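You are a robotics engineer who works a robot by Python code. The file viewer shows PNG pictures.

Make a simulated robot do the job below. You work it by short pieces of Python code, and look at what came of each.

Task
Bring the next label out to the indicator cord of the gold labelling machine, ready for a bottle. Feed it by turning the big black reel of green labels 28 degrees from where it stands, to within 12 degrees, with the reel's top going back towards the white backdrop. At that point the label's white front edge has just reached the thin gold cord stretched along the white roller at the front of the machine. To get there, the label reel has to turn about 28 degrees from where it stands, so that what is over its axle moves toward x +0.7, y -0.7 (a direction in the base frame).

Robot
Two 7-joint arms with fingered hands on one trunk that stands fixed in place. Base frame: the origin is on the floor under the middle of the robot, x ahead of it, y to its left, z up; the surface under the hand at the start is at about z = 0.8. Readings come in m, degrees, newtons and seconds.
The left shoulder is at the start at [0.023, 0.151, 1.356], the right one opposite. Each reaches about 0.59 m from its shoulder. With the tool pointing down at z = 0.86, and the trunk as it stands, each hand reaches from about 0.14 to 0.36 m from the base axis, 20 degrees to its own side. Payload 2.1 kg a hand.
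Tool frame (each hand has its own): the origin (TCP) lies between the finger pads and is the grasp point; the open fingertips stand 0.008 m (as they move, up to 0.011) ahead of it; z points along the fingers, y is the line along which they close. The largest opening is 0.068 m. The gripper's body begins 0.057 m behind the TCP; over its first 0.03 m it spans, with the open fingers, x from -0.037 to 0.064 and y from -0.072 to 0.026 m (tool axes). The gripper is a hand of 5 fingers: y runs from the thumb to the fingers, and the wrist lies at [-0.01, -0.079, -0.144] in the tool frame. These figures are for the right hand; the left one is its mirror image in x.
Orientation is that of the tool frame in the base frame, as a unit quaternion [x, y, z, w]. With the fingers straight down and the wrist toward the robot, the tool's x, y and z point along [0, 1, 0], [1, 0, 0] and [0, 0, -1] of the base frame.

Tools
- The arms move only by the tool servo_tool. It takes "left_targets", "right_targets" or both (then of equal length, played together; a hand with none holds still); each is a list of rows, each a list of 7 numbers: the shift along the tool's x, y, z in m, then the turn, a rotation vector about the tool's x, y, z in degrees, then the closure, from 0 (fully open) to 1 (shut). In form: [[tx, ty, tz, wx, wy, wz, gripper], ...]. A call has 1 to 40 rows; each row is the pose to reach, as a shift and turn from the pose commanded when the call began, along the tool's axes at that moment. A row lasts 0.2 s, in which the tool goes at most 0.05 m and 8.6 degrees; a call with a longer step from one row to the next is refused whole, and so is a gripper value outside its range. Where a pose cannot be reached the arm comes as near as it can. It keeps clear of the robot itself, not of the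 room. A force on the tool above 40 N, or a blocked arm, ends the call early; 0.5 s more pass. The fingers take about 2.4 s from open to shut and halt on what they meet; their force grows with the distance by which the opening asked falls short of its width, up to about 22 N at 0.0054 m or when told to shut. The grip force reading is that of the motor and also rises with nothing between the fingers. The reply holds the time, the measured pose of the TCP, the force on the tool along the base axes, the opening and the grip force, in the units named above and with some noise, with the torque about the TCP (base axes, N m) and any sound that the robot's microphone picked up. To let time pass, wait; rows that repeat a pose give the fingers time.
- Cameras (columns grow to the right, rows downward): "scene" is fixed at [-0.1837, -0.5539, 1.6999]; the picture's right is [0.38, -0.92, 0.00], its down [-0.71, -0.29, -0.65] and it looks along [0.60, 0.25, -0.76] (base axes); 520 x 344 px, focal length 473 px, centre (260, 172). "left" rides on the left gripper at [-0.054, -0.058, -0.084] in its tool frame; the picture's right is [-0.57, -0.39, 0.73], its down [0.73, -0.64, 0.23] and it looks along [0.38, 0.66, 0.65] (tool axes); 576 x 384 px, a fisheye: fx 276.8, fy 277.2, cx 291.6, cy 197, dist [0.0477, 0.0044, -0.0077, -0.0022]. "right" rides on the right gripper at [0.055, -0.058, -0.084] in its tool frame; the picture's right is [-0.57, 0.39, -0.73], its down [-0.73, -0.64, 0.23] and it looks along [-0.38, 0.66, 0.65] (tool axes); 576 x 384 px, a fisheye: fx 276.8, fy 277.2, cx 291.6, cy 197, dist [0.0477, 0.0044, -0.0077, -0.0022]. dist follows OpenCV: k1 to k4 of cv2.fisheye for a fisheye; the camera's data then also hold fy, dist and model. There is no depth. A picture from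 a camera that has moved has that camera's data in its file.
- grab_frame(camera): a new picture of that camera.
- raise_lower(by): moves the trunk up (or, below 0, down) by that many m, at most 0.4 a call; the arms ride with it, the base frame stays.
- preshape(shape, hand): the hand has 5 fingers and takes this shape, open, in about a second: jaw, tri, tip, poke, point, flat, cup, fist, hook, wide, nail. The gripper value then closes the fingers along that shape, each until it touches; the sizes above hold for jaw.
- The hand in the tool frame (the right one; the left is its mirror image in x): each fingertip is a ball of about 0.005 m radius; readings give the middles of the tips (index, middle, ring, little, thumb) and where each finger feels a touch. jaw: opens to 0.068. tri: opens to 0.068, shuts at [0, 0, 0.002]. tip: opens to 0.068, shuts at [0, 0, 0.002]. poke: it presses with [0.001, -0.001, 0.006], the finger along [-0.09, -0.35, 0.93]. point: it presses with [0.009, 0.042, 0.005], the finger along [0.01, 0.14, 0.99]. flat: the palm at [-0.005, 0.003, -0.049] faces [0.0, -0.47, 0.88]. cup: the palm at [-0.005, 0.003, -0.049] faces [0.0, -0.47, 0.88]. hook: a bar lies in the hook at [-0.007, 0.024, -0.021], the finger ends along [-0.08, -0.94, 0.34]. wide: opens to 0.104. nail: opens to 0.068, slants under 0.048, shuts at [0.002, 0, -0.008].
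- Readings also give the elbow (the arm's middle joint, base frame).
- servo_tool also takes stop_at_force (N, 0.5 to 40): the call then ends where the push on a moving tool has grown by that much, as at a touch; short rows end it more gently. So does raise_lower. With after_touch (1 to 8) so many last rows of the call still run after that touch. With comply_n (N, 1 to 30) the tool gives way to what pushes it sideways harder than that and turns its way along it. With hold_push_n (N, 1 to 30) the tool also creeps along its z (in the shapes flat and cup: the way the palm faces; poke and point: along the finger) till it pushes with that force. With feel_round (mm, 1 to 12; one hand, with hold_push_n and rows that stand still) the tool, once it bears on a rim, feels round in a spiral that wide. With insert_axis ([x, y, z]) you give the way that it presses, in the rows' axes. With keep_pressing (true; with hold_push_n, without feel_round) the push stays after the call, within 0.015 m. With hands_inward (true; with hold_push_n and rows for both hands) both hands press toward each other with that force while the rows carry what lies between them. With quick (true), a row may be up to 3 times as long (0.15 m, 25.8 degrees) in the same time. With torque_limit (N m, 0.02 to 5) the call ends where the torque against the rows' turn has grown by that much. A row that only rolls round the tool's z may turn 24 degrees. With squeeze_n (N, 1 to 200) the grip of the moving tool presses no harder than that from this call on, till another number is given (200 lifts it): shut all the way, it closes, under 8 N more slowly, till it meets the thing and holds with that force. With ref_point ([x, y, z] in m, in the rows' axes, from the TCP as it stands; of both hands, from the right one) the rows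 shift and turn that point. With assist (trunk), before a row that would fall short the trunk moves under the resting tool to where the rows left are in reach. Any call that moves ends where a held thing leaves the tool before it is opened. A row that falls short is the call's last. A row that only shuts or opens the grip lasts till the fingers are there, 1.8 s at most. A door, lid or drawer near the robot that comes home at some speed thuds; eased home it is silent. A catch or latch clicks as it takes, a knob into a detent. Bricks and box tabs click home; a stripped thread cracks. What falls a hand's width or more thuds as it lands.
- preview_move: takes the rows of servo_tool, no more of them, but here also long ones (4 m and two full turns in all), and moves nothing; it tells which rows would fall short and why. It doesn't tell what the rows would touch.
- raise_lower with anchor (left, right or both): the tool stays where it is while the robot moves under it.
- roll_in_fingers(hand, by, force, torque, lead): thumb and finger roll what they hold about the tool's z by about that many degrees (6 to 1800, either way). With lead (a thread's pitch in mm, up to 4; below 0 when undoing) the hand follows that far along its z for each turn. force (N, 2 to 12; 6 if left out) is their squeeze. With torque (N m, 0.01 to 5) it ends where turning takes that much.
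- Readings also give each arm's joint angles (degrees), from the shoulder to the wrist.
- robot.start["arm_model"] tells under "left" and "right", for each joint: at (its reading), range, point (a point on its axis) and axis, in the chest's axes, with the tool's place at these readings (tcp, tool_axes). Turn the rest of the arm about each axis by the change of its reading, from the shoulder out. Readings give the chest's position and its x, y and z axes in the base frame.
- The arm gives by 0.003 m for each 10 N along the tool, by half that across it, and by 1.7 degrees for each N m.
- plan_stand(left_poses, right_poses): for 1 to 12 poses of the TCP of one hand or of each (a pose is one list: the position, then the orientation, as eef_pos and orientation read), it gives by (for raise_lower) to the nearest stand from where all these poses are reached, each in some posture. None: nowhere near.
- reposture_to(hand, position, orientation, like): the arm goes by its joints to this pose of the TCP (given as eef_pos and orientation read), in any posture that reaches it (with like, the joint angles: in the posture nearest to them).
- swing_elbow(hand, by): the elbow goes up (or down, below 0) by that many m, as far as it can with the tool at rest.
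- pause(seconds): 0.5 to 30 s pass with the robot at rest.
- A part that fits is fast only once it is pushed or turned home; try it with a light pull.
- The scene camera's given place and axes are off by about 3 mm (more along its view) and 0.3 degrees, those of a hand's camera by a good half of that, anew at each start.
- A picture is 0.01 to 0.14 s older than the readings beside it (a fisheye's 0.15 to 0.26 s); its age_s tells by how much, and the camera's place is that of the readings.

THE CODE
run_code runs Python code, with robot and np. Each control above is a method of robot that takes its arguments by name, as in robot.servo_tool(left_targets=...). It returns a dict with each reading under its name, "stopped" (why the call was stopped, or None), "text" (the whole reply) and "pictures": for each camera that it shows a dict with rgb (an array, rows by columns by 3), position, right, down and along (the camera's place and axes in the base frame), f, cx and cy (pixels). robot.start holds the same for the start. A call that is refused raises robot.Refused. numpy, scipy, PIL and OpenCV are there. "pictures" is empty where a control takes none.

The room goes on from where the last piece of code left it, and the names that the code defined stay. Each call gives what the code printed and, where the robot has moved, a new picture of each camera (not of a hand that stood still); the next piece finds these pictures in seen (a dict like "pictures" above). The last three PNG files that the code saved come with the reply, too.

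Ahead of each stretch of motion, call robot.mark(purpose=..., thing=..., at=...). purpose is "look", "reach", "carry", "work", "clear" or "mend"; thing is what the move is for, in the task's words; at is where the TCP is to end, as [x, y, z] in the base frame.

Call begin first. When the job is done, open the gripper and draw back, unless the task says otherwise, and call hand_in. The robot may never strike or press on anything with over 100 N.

Request:
begin()

```text
The code runs in /workdir/runs/start0.
t: 0.0
left_eef_pos: [0.2534, -0.0053, 1.1391]
left_orientation: [0.707, 0.707, 0.0, -0.002]
left_contact_force: [-0.2, -0.8, 0.2]
left_ft_torque: [0.0, -0.02, -0.03]
left_grip_width: 0.0675
left_gripper_force: 0.1
left_shape: jaw
left_fingertips: [[-0.0041, 0.0381, 0.0012], [0.0068, 0.0391, 0.003], [0.0183, 0.0392, 0.0006], [0.0276, 0.0371, -0.0124], [-0.0001, -0.039, 0.001]]
left_joint angles: [11.7, -2.1, -46.5, 131.0, -21.7, -112.1, 34.4]
left_elbow: [0.0807, 0.1253, 1.1473]
right_eef_pos: [0.1884, -0.2885, 1.1349]
right_orientation: [0.707, 0.707, 0.001, 0.0]
right_contact_force: [0.4, -0.1, 0.1]
right_ft_torque: [0.04, 0.0, -0.04]
right_grip_width: 0.0679
right_gripper_force: 0.1
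right_shape: jaw
right_fingertips: [[0.0035, 0.0375, 0.0019], [-0.0071, 0.0389, 0.0025], [-0.0181, 0.039, -0.0008], [-0.0285, 0.0371, -0.0116], [0.0001, -0.0389, 0.0013]]
right_joint angles: [-65.7, 46.7, 52.1, 142.5, 53.9, -55.0, 17.6]
right_elbow: [-0.0948, -0.3254, 1.2855]
trunk travel left (down, up): [-0.595, 0.308]
chest position: [0.0052, -0.0027, 1.3562]
chest axes: [[0.9999, 0.0002, -0.0159], [-0.0002, 1.0, 0.002], [0.0159, -0.002, 0.9999]]
at 0 s; pictures: scene, right, left
```

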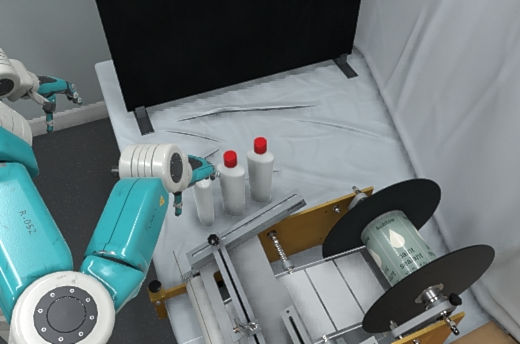

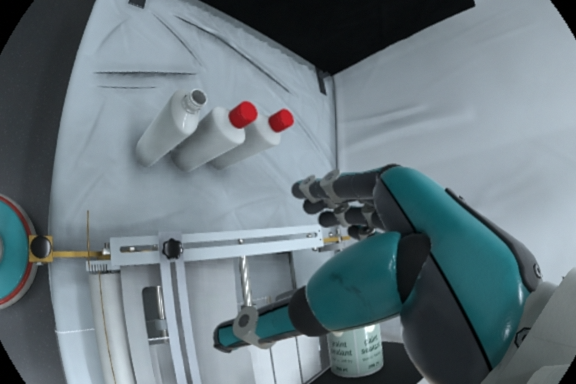

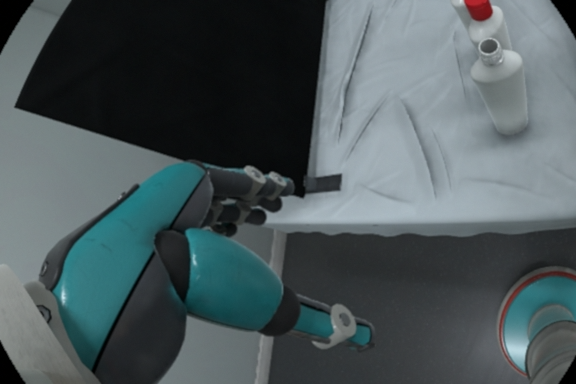

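```python
from PIL import Image
import cv2, json
S=robot.start
print(S.keys())
for k,p in S['pictures'].items():
    print(k,{a:(b if a!='rgb' else b.shape) for a,b in p.items()})
print(S['arm_model'])
def up(img,box=None,s=3,name='a.png'):
    im=Image.fromarray(img)
    if box: im=im.crop(box)
    im=im.resize((int(im.width*s),int(im.height*s)),Image.BICUBIC); im.save(name)
up(S['pictures']['scene']['rgb'],None,3,'a.png')
up(S['pictures']['scene']['rgb'],(300,160,520,344),6,'b.png')
up(S['pictures']['right']['rgb'],None,2.5,'c.png')
```

```text
dict_keys(['stopped', 'text', 't', 'left_eef_pos', 'left_orientation', 'left_contact_force', 'left_ft_torque', 'left_grip_width', 'left_gripper_force', 'left_shape', 'left_fingertips', 'left_joint angles', 'left_elbow', 'right_eef_pos', 'right_orientation', 'right_contact_force', 'right_ft_torque', 'right_grip_width', 'right_gripper_force', 'right_shape', 'right_fingertips', 'right_joint angles', 'right_elbow', 'trunk travel left (down, up)', 'chest position', 'chest axes', 'pictures', 'arm_model'])
scene {'position': array([-0.1837, -0.5539,  1.6999]), 'right': array([ 0.3815, -0.9244,  0.    ]), 'down': array([-0.7054, -0.2911, -0.6463]), 'along': array([ 0.5974,  0.2466, -0.7631]), 'f': 472.6, 'cx': 260.0, 'cy': 172.0, 'age_s': 0.094, 'rgb': (344, 520, 3)}
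right {'position': array([ 0.129 , -0.235 ,  1.2209]), 'right': array([ 0.3882, -0.5674,  0.7263]), 'down': array([-0.6401, -0.7329, -0.2303]), 'along': array([ 0.663 , -0.3755, -0.6478]), 'f': 276.8, 'cx': 291.6, 'cy': 197.0, 'fy': 277.2, 'dist': array([ 0.0477,  0.0044, -0.0077, -0.0022]), 'model': 'fisheye', 'age_s': 0.228, 'rgb': (384, 576, 3)}
left {'position': array([ 0.1962, -0.0609,  1.2228]), 'right': array([-0.3865, -0.5656, -0.7284]), 'down': array([-0.6407,  0.7328, -0.2291]), 'along': array([ 0.6634,  0.3782, -0.6457]), 'f': 276.8, 'cx': 291.6, 'cy': 197.0, 'fy': 277.2, 'dist': array([ 0.0477,  0.0044, -0.0077, -0.0022]), 'model': 'fisheye', 'age_s': 0.236, 'rgb': (384, 576, 3)}
{'left': {'at': [11.66, -2.1, -46.47, 131.0, -21.68, -112.12, 34.41], 'range': [[-66.0, 170.0], [-23.0, 147.0], [-147.0, 147.0], [2.0, 144.0], [-164.0, 164.0], [-115.0, 115.0], [-172.0, 172.0]], 'point': [[0.0183, 0.0943, 0.0], [0.0183, 0.1535, -0.0001], [0.0316, 0.151, -0.0642], [0.0796, 0.1267, -0.2095], [0.1186, 0.0803, -0.1759], [0.1695, 0.0088, -0.0706], [0.2033, 0.0087, -0.114]], 'axis': [[0.0, -1.0, 0.002], [0.9791, 0.0004, 0.2034], [-0.2032, 0.0386, 0.9784], [-0.7151, -0.6885, -0.1214], [-0.3715, 0.5212, -0.7683], [-0.4457, -0.8261, -0.3449], [-0.6146, 0.0022, 0.7888]], 'slides': [False, False, False, False, False, False, False], 'tcp': [0.251, -0.0015, -0.2131], 'tool_axes': [[-0.0002, 1.0, -0.0029], [0.9999, 0.0002, 0.0161], [0.0161, -0.0029, -0.9999]]}, 'right': {'at': [-65.66, 46.73, 52.07, 142.49, 53.89, -55.05, 17.56], 'range': [[-66.0, 170.0], [-23.0, 147.0], [-147.0, 147.0], [2.0, 144.0], [-164.0, 164.0], [-115.0, 115.0], [-172.0, 172.0]], 'point': [[0.0183, -0.089, 0.0004], [0.0183, -0.1482, 0.0005], [-0.0226, -0.1959, -0.018], [-0.0984, -0.321, -0.0692], [-0.0299, -0.3272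, -0.0782], [0.1028, -0.2931, -0.0744], [0.1367, -0.2932, -0.1178]], 'axis': [[0.0, -1.0, 0.002], [-0.4134, 0.0018, 0.9106], [-0.6242, -0.7287, -0.2819], [0.0815, -0.4196, 0.904], [0.9682, 0.2484, 0.028], [0.239, -0.9526, 0.1882], [0.6149, -0.0016, -0.7886]], 'slides': [False, False, False, False, False, False, False], 'tcp': [0.1844, -0.2835, -0.2169], 'tool_axes': [[-0.001, 1.0, -0.0028], [0.9999, 0.0011, 0.0165], [0.0165, -0.0028, -0.9999]]}}
at 0 s; pictures: a.png, b.png, c.png
```

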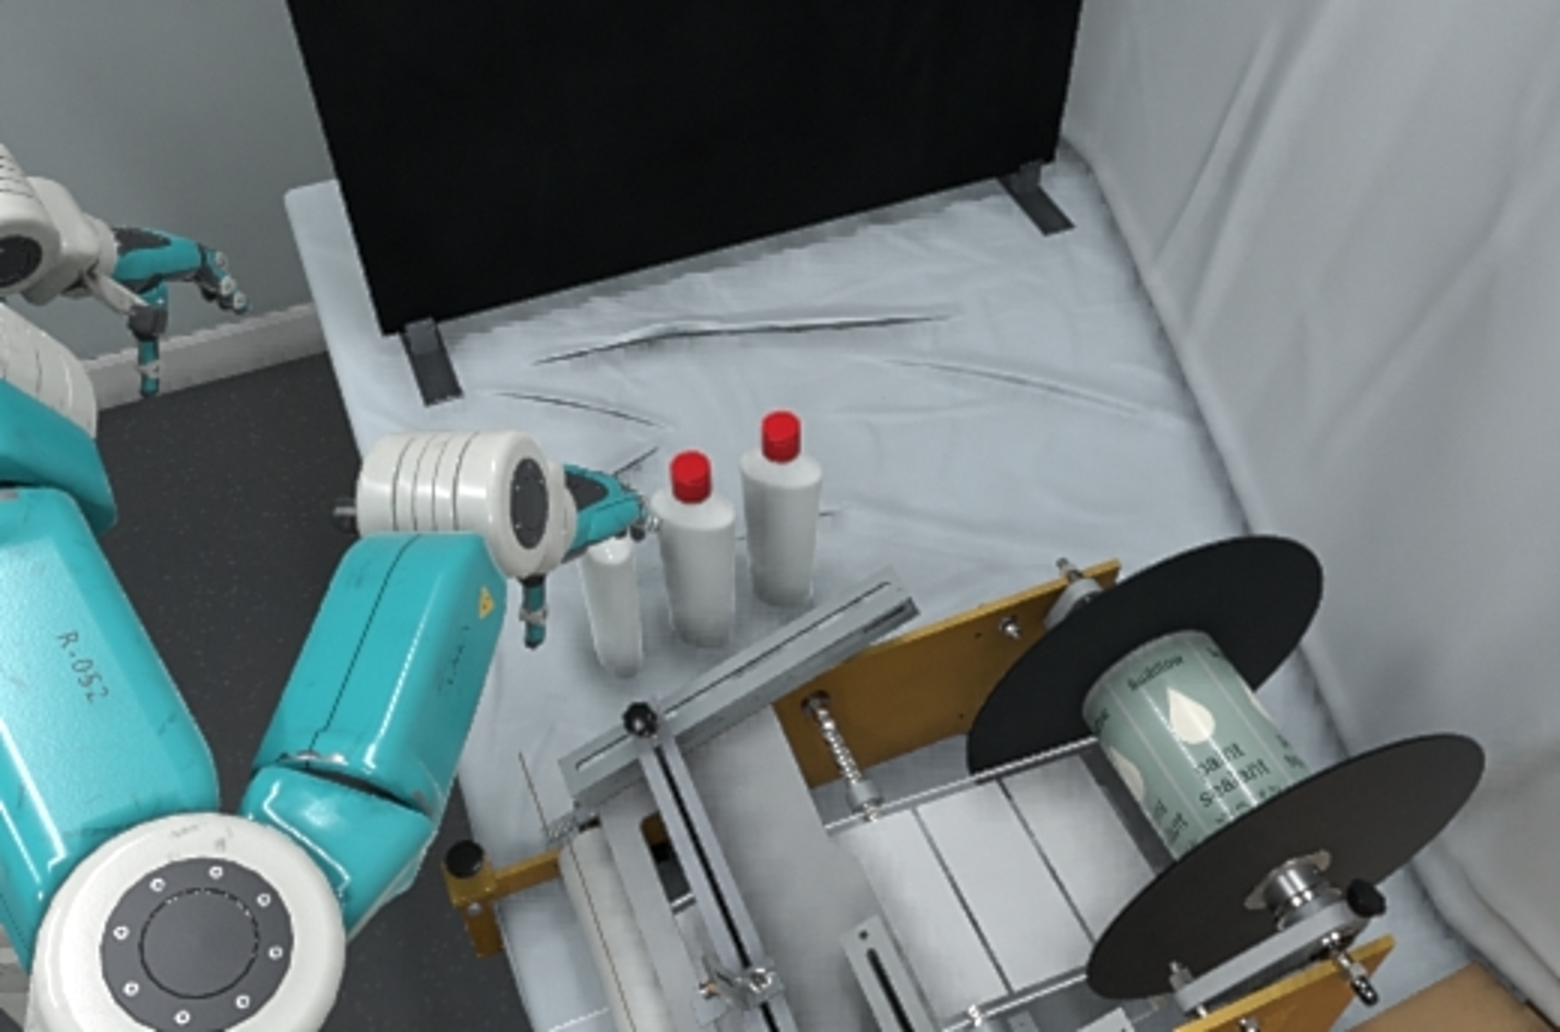

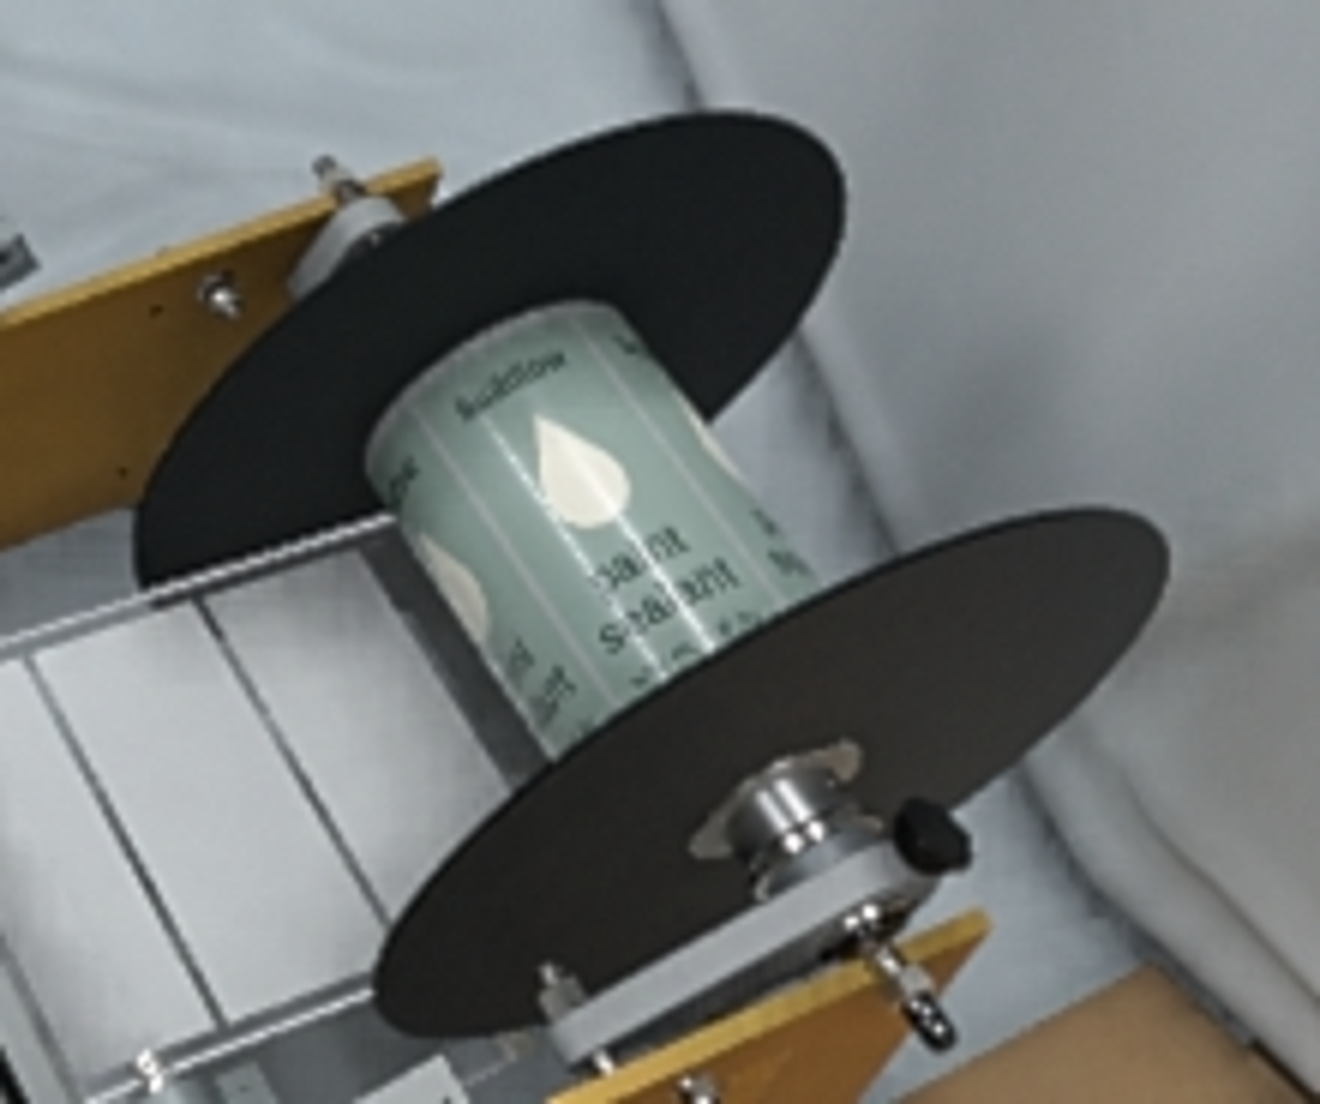

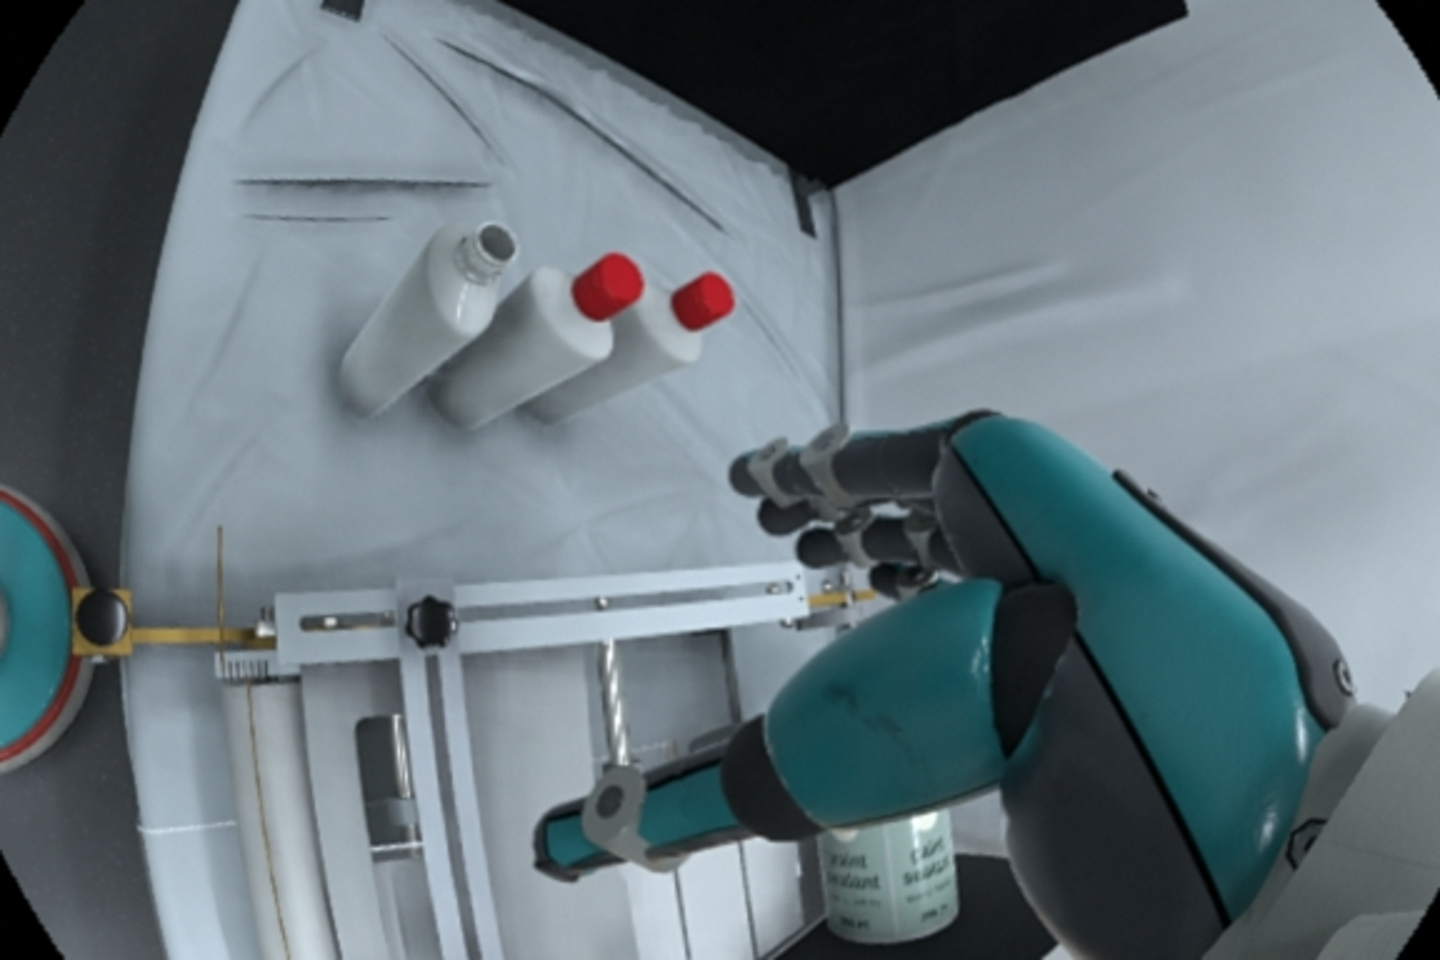

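```python
from scipy.spatial.transform import Rotation as Rot
from scipy.optimize import least_squares
np.set_printoptions(precision=4,suppress=True)
def ray(p,u,v):
    if p.get('model')=='fisheye':
        K=np.array([[p['f'],0,p['cx']],[0,p['fy'],p['cy']],[0,0,1]])
        x=(u-p['cx'])/p['f']; y=(v-p['cy'])/p['fy']; td=np.hypot(x,y); k=p['dist']; t=td
        for _ in range(20):
            t=td/(1+k[0]*t**2+k[1]*t**4+k[2]*t**6+k[3]*t**8)
        c=np.array([np.sin(t)*x/td,np.sin(t)*y/td,np.cos(t)])
    else:
        c=np.array([(u-p['cx'])/p['f'],(v-p['cy'])/p['f'],1.])
    d=c[0]*p['right']+c[1]*p['down']+c[2]*p['along']
    return d/np.linalg.norm(d)
def proj(p,X):
    X=np.atleast_2d(X)-p['position']
    x=X@p['right'];y=X@p['down'];z=X@p['along']
    if p.get('model')=='fisheye':
        r=np.hypot(x,y);t=np.arctan2(r,z);k=p['dist']
        td=t*(1+k[0]*t**2+k[1]*t**4+k[2]*t**6+k[3]*t**8)
        return np.stack([p['cx']+p['f']*td*x/r,p['cy']+p['fy']*td*y/r],1)
    return np.stack([p['cx']+p['f']*x/z,p['cy']+p['f']*y/z],1)
def tri(obs):
    A=np.zeros((3,3));b=np.zeros(3)
    for p,u,v in obs:
        d=ray(p,u,v);M=np.eye(3)-np.outer(d,d);A+=M;b+=M@p['position']
    X=np.linalg.solve(A,b)
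    return X,[ (proj(p,X)[0]-[u,v]).round(1) for p,u,v in obs]
def onz(p,u,v,z):
    d=ray(p,u,v);return p['position']+d*(z-p['position'][2])/d[2]
def avg(cam,n=8):
    ps=[]
    for i in range(n):
        r=robot.grab_frame(camera=cam); ps.append(r['pictures'][cam])
    p=dict(ps[-1]); p['rgb']=np.mean([q['rgb'].astype(float) for q in ps],0).round().astype(np.uint8)
    for k in ('position','right','down','along'): p[k]=np.mean([q[k] for q in ps],0)
    return p
sc0=avg('scene'); r0=avg('right'); l0=avg('left',3)
print(tri([(sc0,781/3,425/3),(r0,712/2.5,294/2.5)]))
print(tri([(sc0,691/3,465/3),(r0,618/2.5,279/2.5)]))
print(tri([(sc0,640/3,718/3),(r0,430/2.5,622/2.5)]))
print(tri([(sc0,464/3,857/3),(r0,101/2.5,614/2.5)]))
def gam(img,g=0.6): return (255*(img/255.)**g).astype(np.uint8)
up(gam(sc0['rgb']),(300,160,520,344),6,'a.png')
up(gam(r0['rgb']),(260,200,480,384),6,'b.png')
up(sc0['rgb'],(130,180,350,344),6,'c.png')
```

```text
(array([ 0.4513, -0.2921,  0.9895]), [array([-0.2, -0.9]), array([-0.6,  1.2])])
(array([ 0.3912, -0.2512,  0.9919]), [array([-0.2, -0.8]), array([-0.6,  1.2])])
(array([ 0.2152, -0.299 ,  0.9631]), [array([ 1. , -1.3]), array([-2.7,  1.5])])
(array([ 0.1369, -0.1994,  0.8448]), [array([ 1.1, -0.3]), array([-1.8, -0.1])])
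at 0 s; pictures: a.png, b.png, c.png
```

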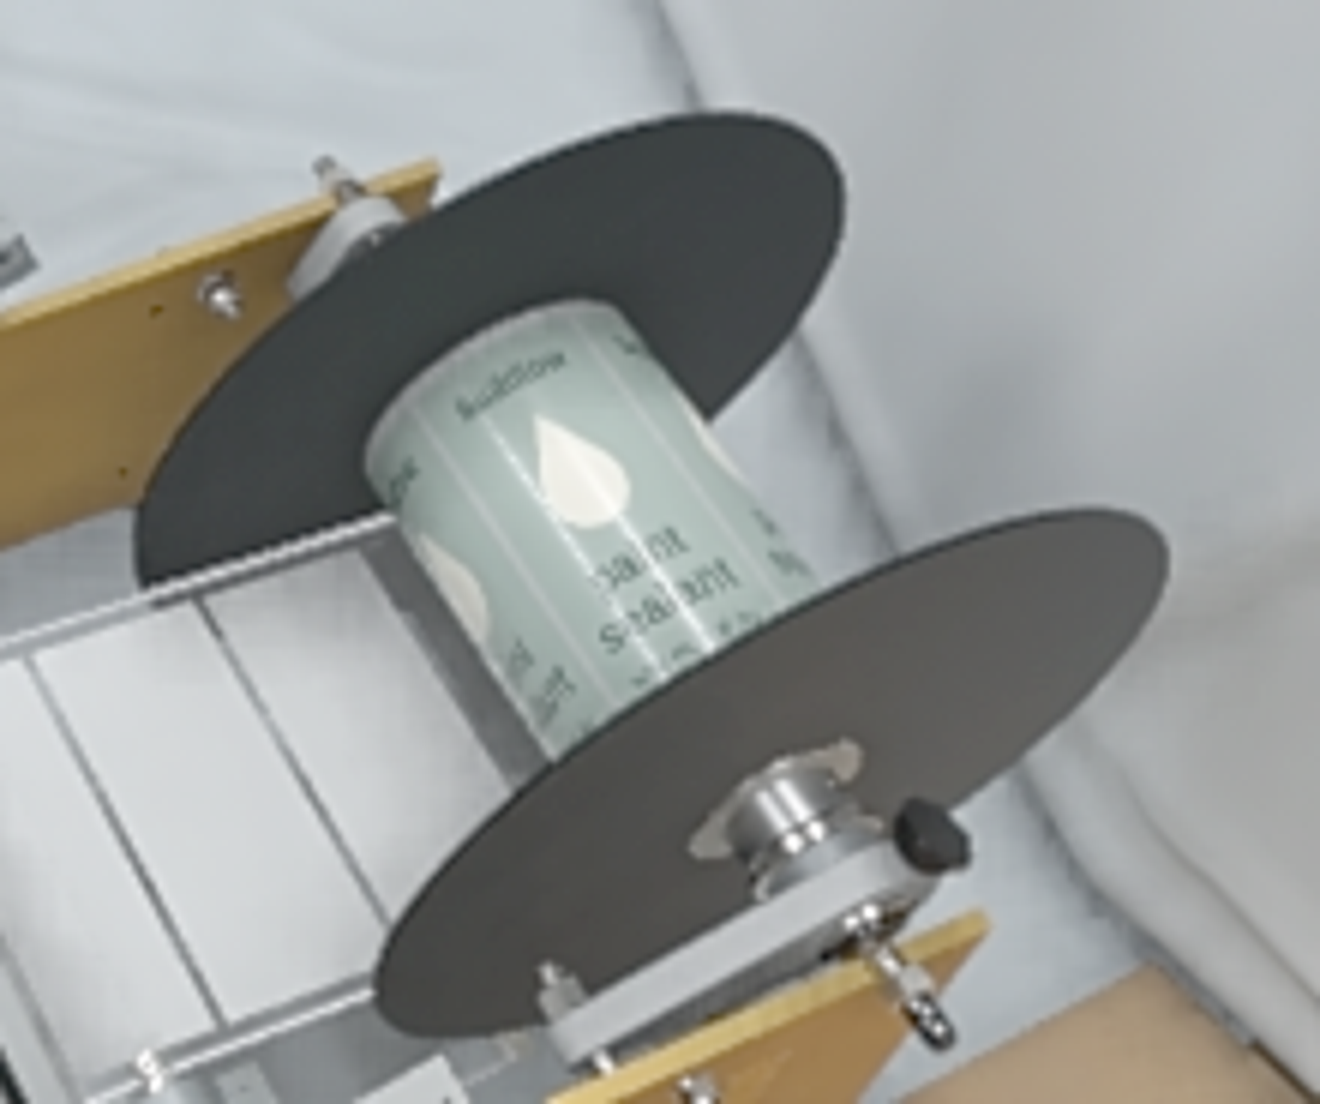

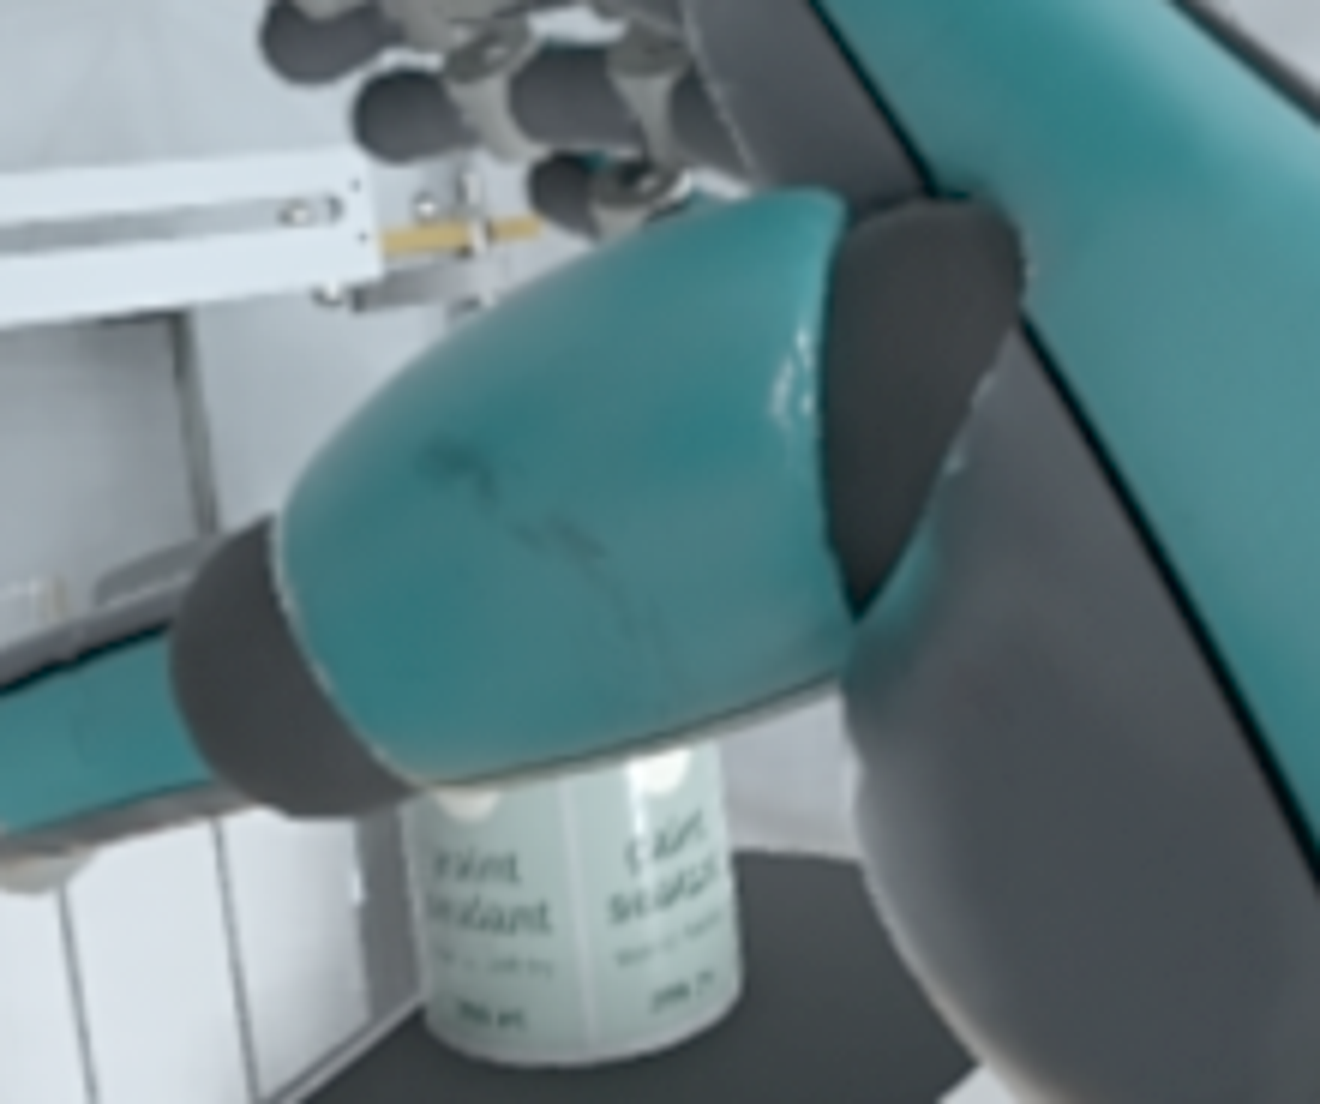

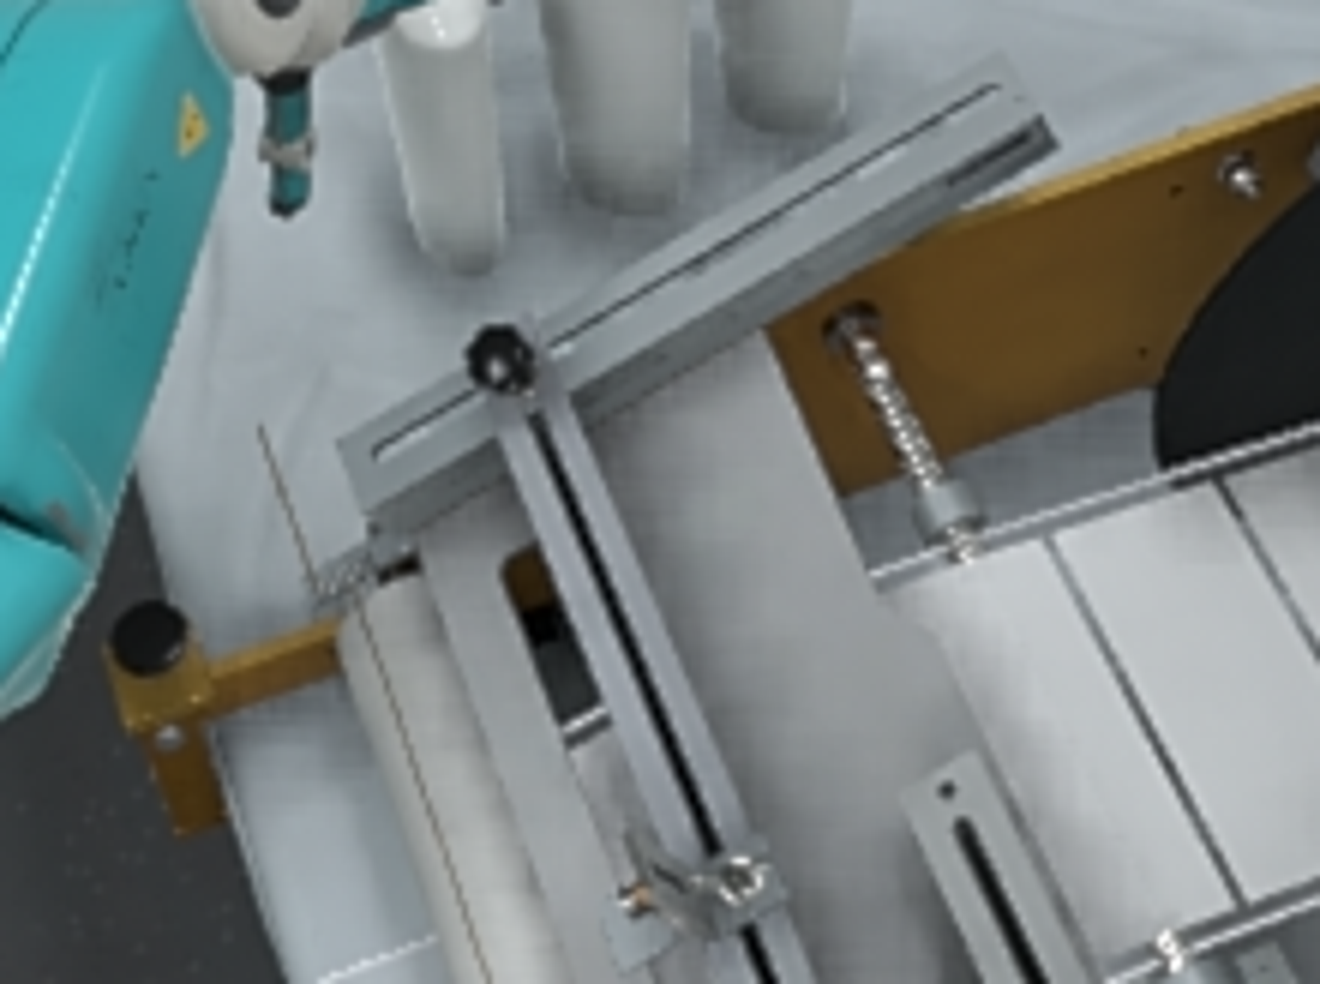

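```python
def A_(x,y): return (300+x/6,160+y/6)
def B_(x,y): return (260+x/6,200+y/6)
for a,b in [((610,640),(618,912)),((730,577),(715,868)),((603,526),(660,792)),((682,545),(702,828)),((570,685),(545,915))]:
    print(tri([(sc0,*A_(*a)),(r0,*B_(*b))]))
print('axle end',tri([(sc0,*A_(322,163)),(r0,*B_(470,175))]))
print('bolt',tri([(sc0,*A_(228,305)),(r0,*B_(330,297))]))
from scipy.ndimage import map_coordinates
fa=[(134,550),(150,490),(200,405),(300,300),(400,228),(500,172),(600,132),(720,110),(800,126),(845,200),(820,290),(770,360),(720,415)]
fb=[(375,995),(400,910),(470,830),(560,762),(700,657),(820,590),(950,535),(1090,507),(1150,525),(1170,570),(1130,660),(1020,762),(960,805),(450,1036),(400,1028)]
def refine(p,pts):
    pts=np.array(pts,np.float32); e=cv2.fitEllipse(pts*10); c=np.array(e[0])/10; ax=np.array(e[1])/20; an=np.radians(e[2])
    R=np.array([[np.cos(an),-np.sin(an)],[np.sin(an),np.cos(an)]])
    g=p['rgb'].astype(float).mean(2); out=[]
    for q in pts:
        l=R.T@(q-c); n=R@(l/ax**2); n/=np.linalg.norm(n)
        s=np.arange(-3,3.01,.1); P=q+s[:,None]*n
        v=map_coordinates(g,[P[:,1]-.5,P[:,0]-.5],order=3); d=np.gradient(v)
        out.append(P[np.argmax(d)])
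    return np.array(out)
FA=refine(sc0,[A_(*q) for q in fa]); FB=refine(sc0,[A_(*q) for q in fb])
rollA=np.array([A_(*q) for q in [(365,460),(385,410),(440,355),(510,313),(570,298),(615,310)]])
rB=np.array([B_(*q) for q in [(740,848),(860,858),(945,1098),(975,1068)]])
rollB=np.array([B_(*q) for q in [(425,1020),(480,1055),(560,1066),(650,1058),(720,1025),(742,985)]])
def circ(c,yaw,R,n=720):
    t=np.linspace(0,2*np.pi,n); b=np.array([np.sin(yaw),-np.cos(yaw),0])
    return c+R*(np.sin(t)[:,None]*b+np.cos(t)[:,None]*np.array([0,0,1.]))
def dist(p,C,pts):
    U=proj(p,C); out=[]
    for q in pts:
        i=np.argmin(((U[:-1]-q)**2).sum(1)); t=U[i+1]-U[i-1 if i else -2]; t/=np.linalg.norm(t)
        d=q-U[i]; out.append(t[0]*d[1]-t[1]*d[0])
    return np.array(out)
def res(x):
    cA=x[:3];yaw=x[3];R=x[4];W=x[5];r=x[6]; a=np.array([np.cos(yaw),np.sin(yaw),0]); cB=cA-W*a
    return np.concatenate([dist(sc0,circ(cA,yaw,R),FA),dist(sc0,circ(cB,yaw,R),FB),dist(sc0,circ(cA-.0015*a,yaw,r),rollA),dist(r0,circ(cB,yaw,R),rB),dist(r0,circ(cB+.0015*a,yaw,r),rollB)])
o=least_squares(res,[.47,-.57,.95,np.pi/4,.14,.17,.05],x_scale=.01); print(o.x,np.degrees(o.x[3]),o.fun.round(1))
x=o.x;cA=x[:3];yaw=x[3];a=np.array([np.cos(yaw),np.sin(yaw),0]);cB=cA-x[5]*a;print(cA,cB)
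```

```text
(array([ 0.2719, -0.6244,  0.9927]), [array([ 0.5, -1.7]), array([-1.3,  1.3])])
(array([ 0.2971, -0.6502,  1.004 ]), [array([ 0.4, -1.7]), array([-1.2,  1.3])])
(array([ 0.303 , -0.6142,  1.0005]), [array([ 0.5, -1.9]), array([-1.5,  1.5])])
(array([ 0.3026, -0.6358,  1.0042]), [array([ 0.4, -1.9]), array([-1.4,  1.4])])
(array([ 0.2661, -0.6188,  0.9741]), [array([ 0.7, -2.2]), array([-1.7,  1.7])])
axle end (array([ 0.4376, -0.5016,  0.9566]), [array([ 0.1, -1.8]), array([-1.3,  1.6])])
bolt (array([ 0.3829, -0.4878,  0.9375]), [array([ 0.2, -1.6]), array([-1.3,  1.4])])
[ 0.365  -0.5771  0.9563  0.787   0.1279  0.1451  0.0465] 45.08937572400694 [ 0.4 -0.2 -0.1 -0.1 -0.9  0.3  0.5  0.9  1.8  1.2 -0.  -0.3 -0.6 -0.2
 -0.3 -0.4 -0.3 -0.3 -0.4 -0.   0.5  1.4 -0.1 -1.  -1.5 -1.5 -1.3 -1.1
 -0.4 -0.3 -0.5 -0.5  0.   1.   1.7  2.2 -0.2 -0.2 -1.8 -2.4 -1.3  0.4
  1.4  2.4]
[ 0.365  -0.5771  0.9563] [ 0.2626 -0.6798  0.9563]
at 0 s; pictures: none, as the robot has not moved
```

```python
def adj(p,w,dp=np.zeros(3)):
    R=Rot.from_rotvec(w).as_matrix(); q=dict(p)
    for k in('right','down','along'): q[k]=R@p[k]
    q['position']=p['position']+dp; return q
def res1(x,P):
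    c=np.array([x[0],x[1],0.956]); return dist(sc0,circ(c,x[2],x[3]),P)
for P,c in((FA,cA),(FB,cB)):
    o=least_squares(res1,[c[0],c[1],np.pi/4,.128],args=(P,),x_scale=.01);print(o.x,np.degrees(o.x[2]),o.fun.round(1))
def overlay(p,curves,box,s,name,g=.6):
    im=np.array(Image.fromarray(gam(p['rgb'],g)).crop(box).resize((int((box[2]-box[0])*s),int((box[3]-box[1])*s)),Image.BICUBIC))
    for C in curves:
        U=(proj(p,C)-box[:2])*s
        for u in U:
            if np.all(np.abs(u)<5000): cv2.circle(im,(int(u[0]),int(u[1])),1 if len(U)>10 else 4,(255,0,0),-1)
    Image.fromarray(im).save(name)
cs=[circ(cA,yaw,x[4],180),circ(cB,yaw,x[4],180),circ(cA,yaw,x[6],90),circ(cB,yaw,x[6],90),cA+np.linspace(-.26,.12,100)[:,None]*a]
overlay(sc0,cs,(300,160,520,344),6,'a.png');overlay(r0,cs,(260,200,480,384),6,'b.png')
```

```text
[ 0.3653 -0.5765  0.7692  0.1254] 44.069688904458474 [-0.   0.1  0.4  0.3 -0.8  0.1 -0.1 -0.3  0.2  0.5 -0.  -0.2 -0.5]
[ 0.2611 -0.6796  0.7793  0.1284] 44.64864029872041 [ 0.8  0.3 -0.  -0.1 -0.5 -0.7 -0.6 -0.4  0.7  0.4 -0.1 -0.6 -0.6 -0.7
 -0.3]
at 0 s; pictures: a.png, b.png
```

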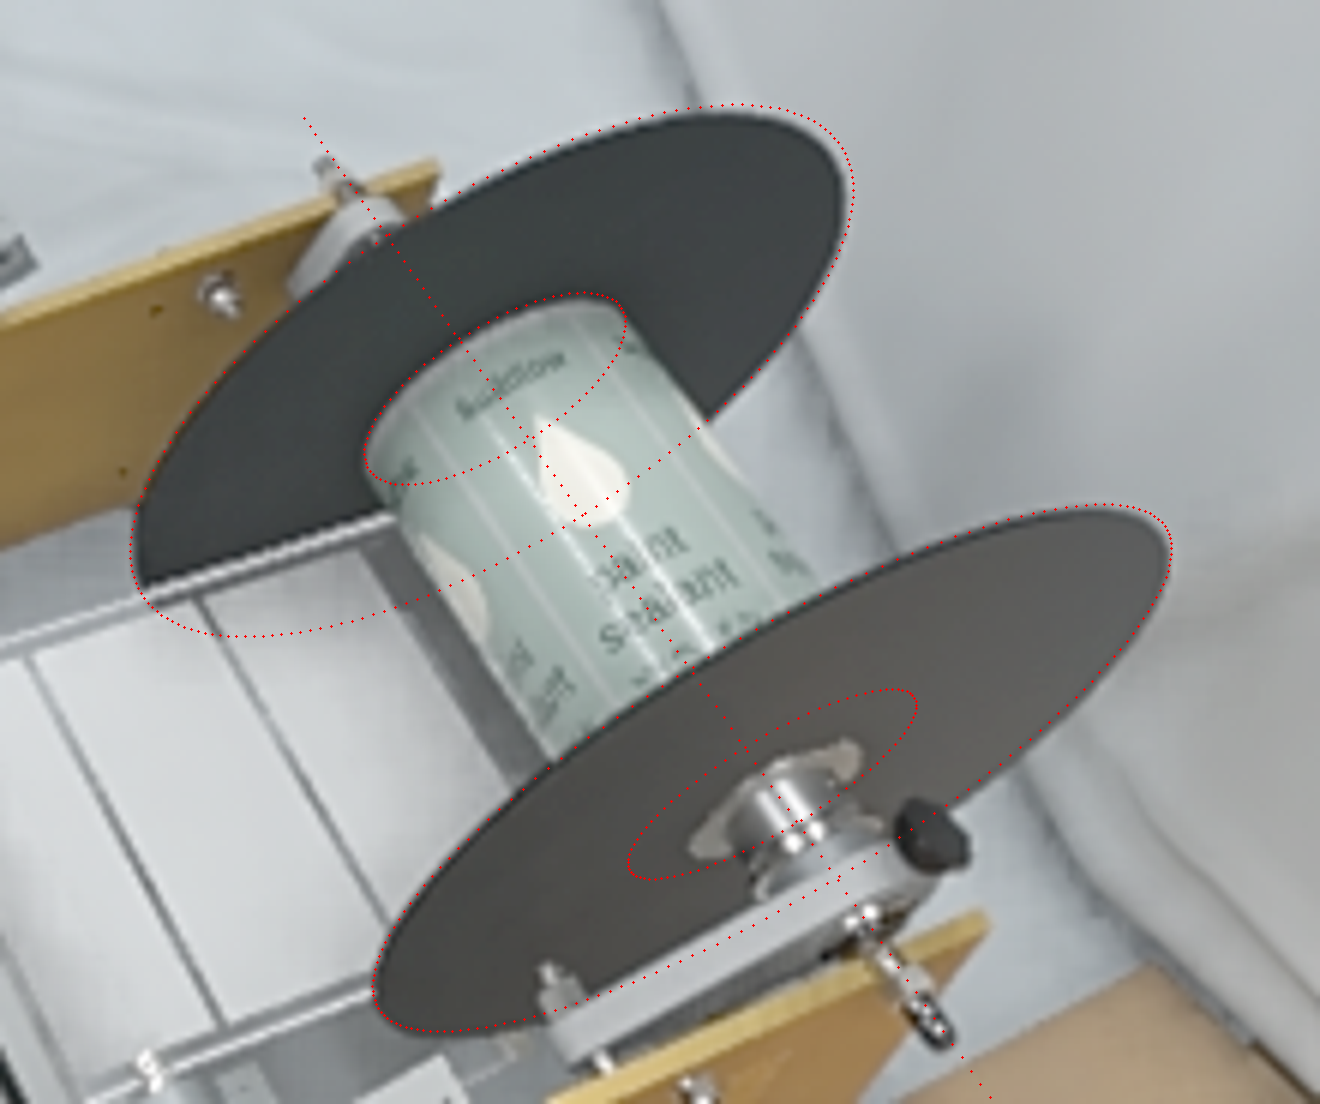

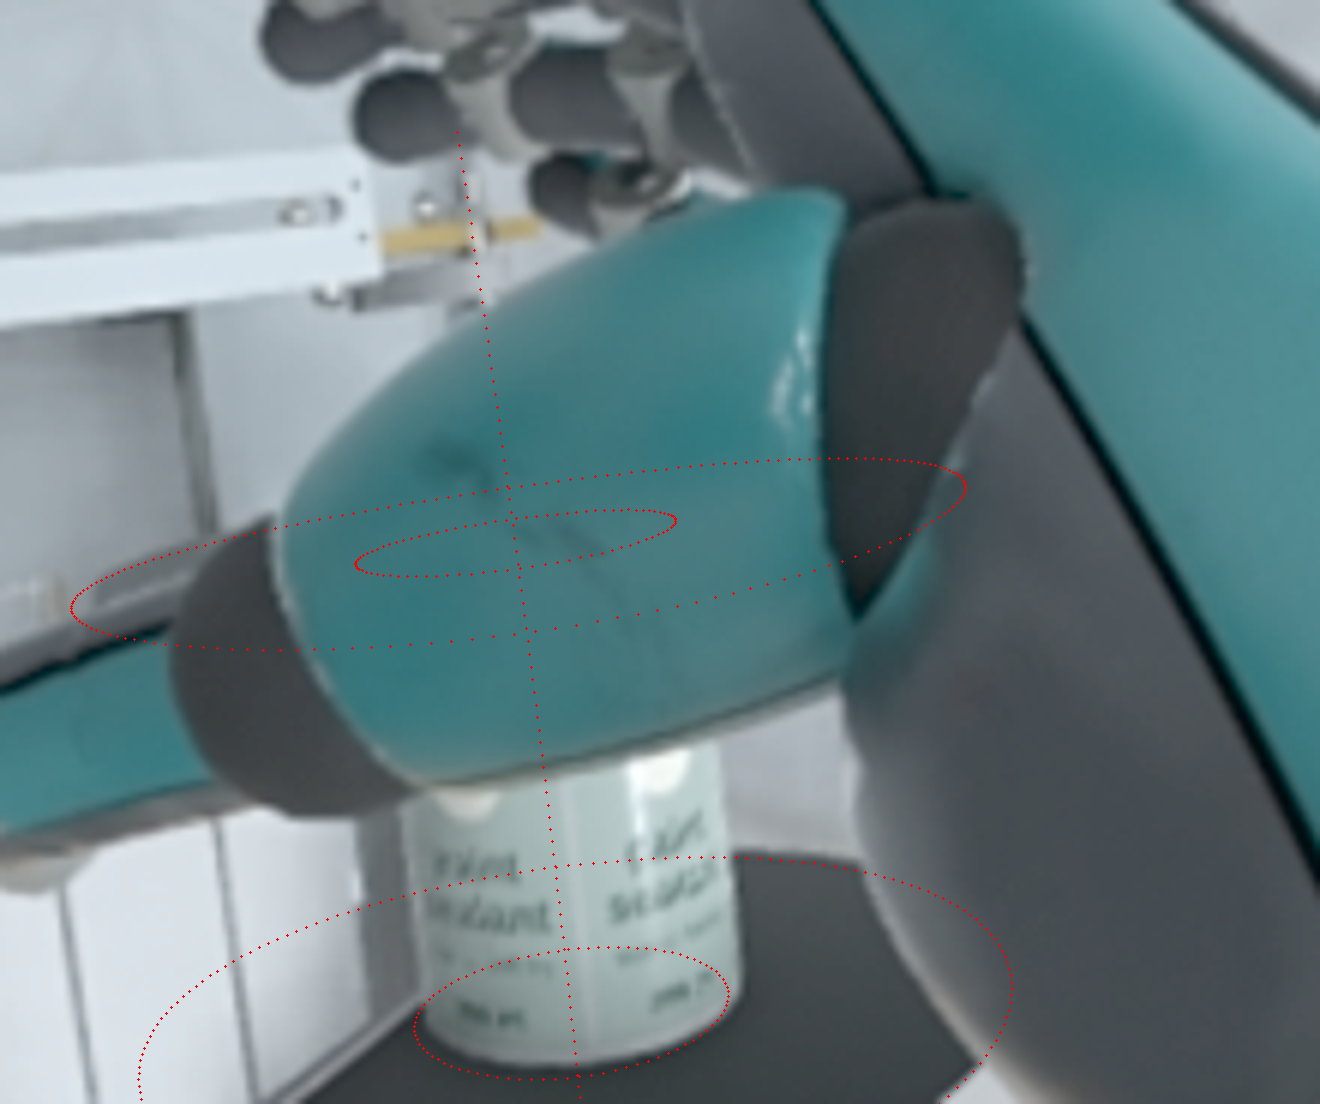

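```python
b=np.array([np.sin(yaw),-np.cos(yaw),0]); Z=np.array([0,0,1.])
def ab(X): return np.array([X@a,X@b,X[2]])
def C_(x,y): return (130+x/6,180+y/6)
for n,s_,r_ in [('rail top far',(1003,55),(803,563)),('rail top near',(1043,115),(808,615)),('rail front far',(337,442),(275,594)),('rail front near',(367,510),(278,665)),('knob',(500,358),(430,622)),('cord end',(261,426),(220,527)),('hole corner',(505,560),(358,720)),('plate back',(765,328),(588,645))]:
    X,e=tri([(sc0,*C_(*s_)),(r0,r_[0]/2.5,r_[1]/2.5)]);print(n,ab(X),e)
print(ab(cA),ab(cB))
def pose(c,th,pitch,sgn,r=.108,yawoff=0):
    # th: angle from top toward back; pitch: tool z below the horizontal b
    t=np.radians(th);p=np.radians(pitch)
    P=c+r*(np.sin(t)*b+np.cos(t)*Z); z=np.cos(p)*b-np.sin(p)*Z; y=sgn*a; xx=np.cross(y,z)
    R=Rot.from_matrix(np.stack([xx,y,z],1))*Rot.from_euler('x',yawoff,degrees=True)
    return P,R
def L(P,R): return list(map(float,P))+list(map(float,R.as_quat()))
for nm,c in(('A',cA),('B',cB)):
  for sgn in(1,-1):
    for th,pit in[(-45,45),(-55,35),(-60,30),(-70,20),(-70,35),(-80,35),(-80,45),(-55,15),(-45,15)]:
        ps=[L(*pose(c,th+d,pit+d,sgn)) for d in(0,14,30)]
        r=robot.plan_stand(right_poses=ps)
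        print(nm,sgn,th,pit,r['text'].replace('\n',' | ')[:150])
```

```text
rail top far [-0.0476  0.5337  1.0159] [array([ 0.1, -2.1]), array([-2. ,  2.5])]
rail top near [-0.0728  0.5353  1.0139] [array([ 0.2, -1.7]), array([-1.6,  1.9])]
rail front far [-0.0431  0.312   0.9186] [array([ 1.2, -1. ]), array([-2.7,  0.7])]
rail front near [-0.0716  0.3124  0.9208] [array([ 0.8, -0.6]), array([-1.7,  0.4])]
knob [-0.0599  0.3636  0.9624] [array([ 1.1, -1.4]), array([-2.9,  1.6])]
cord end [-0.0104  0.2924  0.8896] [array([ 1.2, -0.7]), array([-2.3,  0.4])]
hole corner [-0.0974  0.3478  0.9089] [array([ 1. , -0.9]), array([-2. ,  0.8])]
plate back [-0.0745  0.4444  0.9532] [array([ 0.8, -1.9]), array([-2.5,  2. ])]
[-0.151   0.6659  0.9563] [-0.2961  0.6659  0.9563]
A 1 -45 45 by: None
A 1 -55 35 by: None
A 1 -60 30 by: None
A 1 -70 20 by: None
A 1 -70 35 by: None
A 1 -80 35 by: None
A 1 -80 45 by: None
A 1 -55 15 by: None
A 1 -45 15 by: None
A -1 -45 45 by: None
A -1 -55 35 by: None
A -1 -60 30 by: -0.2
A -1 -70 20 by: -0.2
A -1 -70 35 by: -0.2
A -1 -80 35 by: -0.2
A -1 -80 45 by: None
A -1 -55 15 by: -0.2
A -1 -45 15 by: -0.2
B 1 -45 45 by: None
B 1 -55 35 by: None
B 1 -60 30 by: None
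B 1 -70 20 by: None
B 1 -70 35 by: None
B 1 -80 35 by: None
B 1 -80 45 by: None
B 1 -55 15 by: None
B 1 -45 15 by: None
B -1 -45 45 by: None
B -1 -55 35 by: None
B -1 -60 30 by: None
B -1 -70 20 by: -0.3
B -1 -70 35 by: None
B -1 -80 35 by: None
B -1 -80 45 by: None
B -1 -55 15 by: None
B -1 -45 15 by: None
at 0 s; pictures: scene
```

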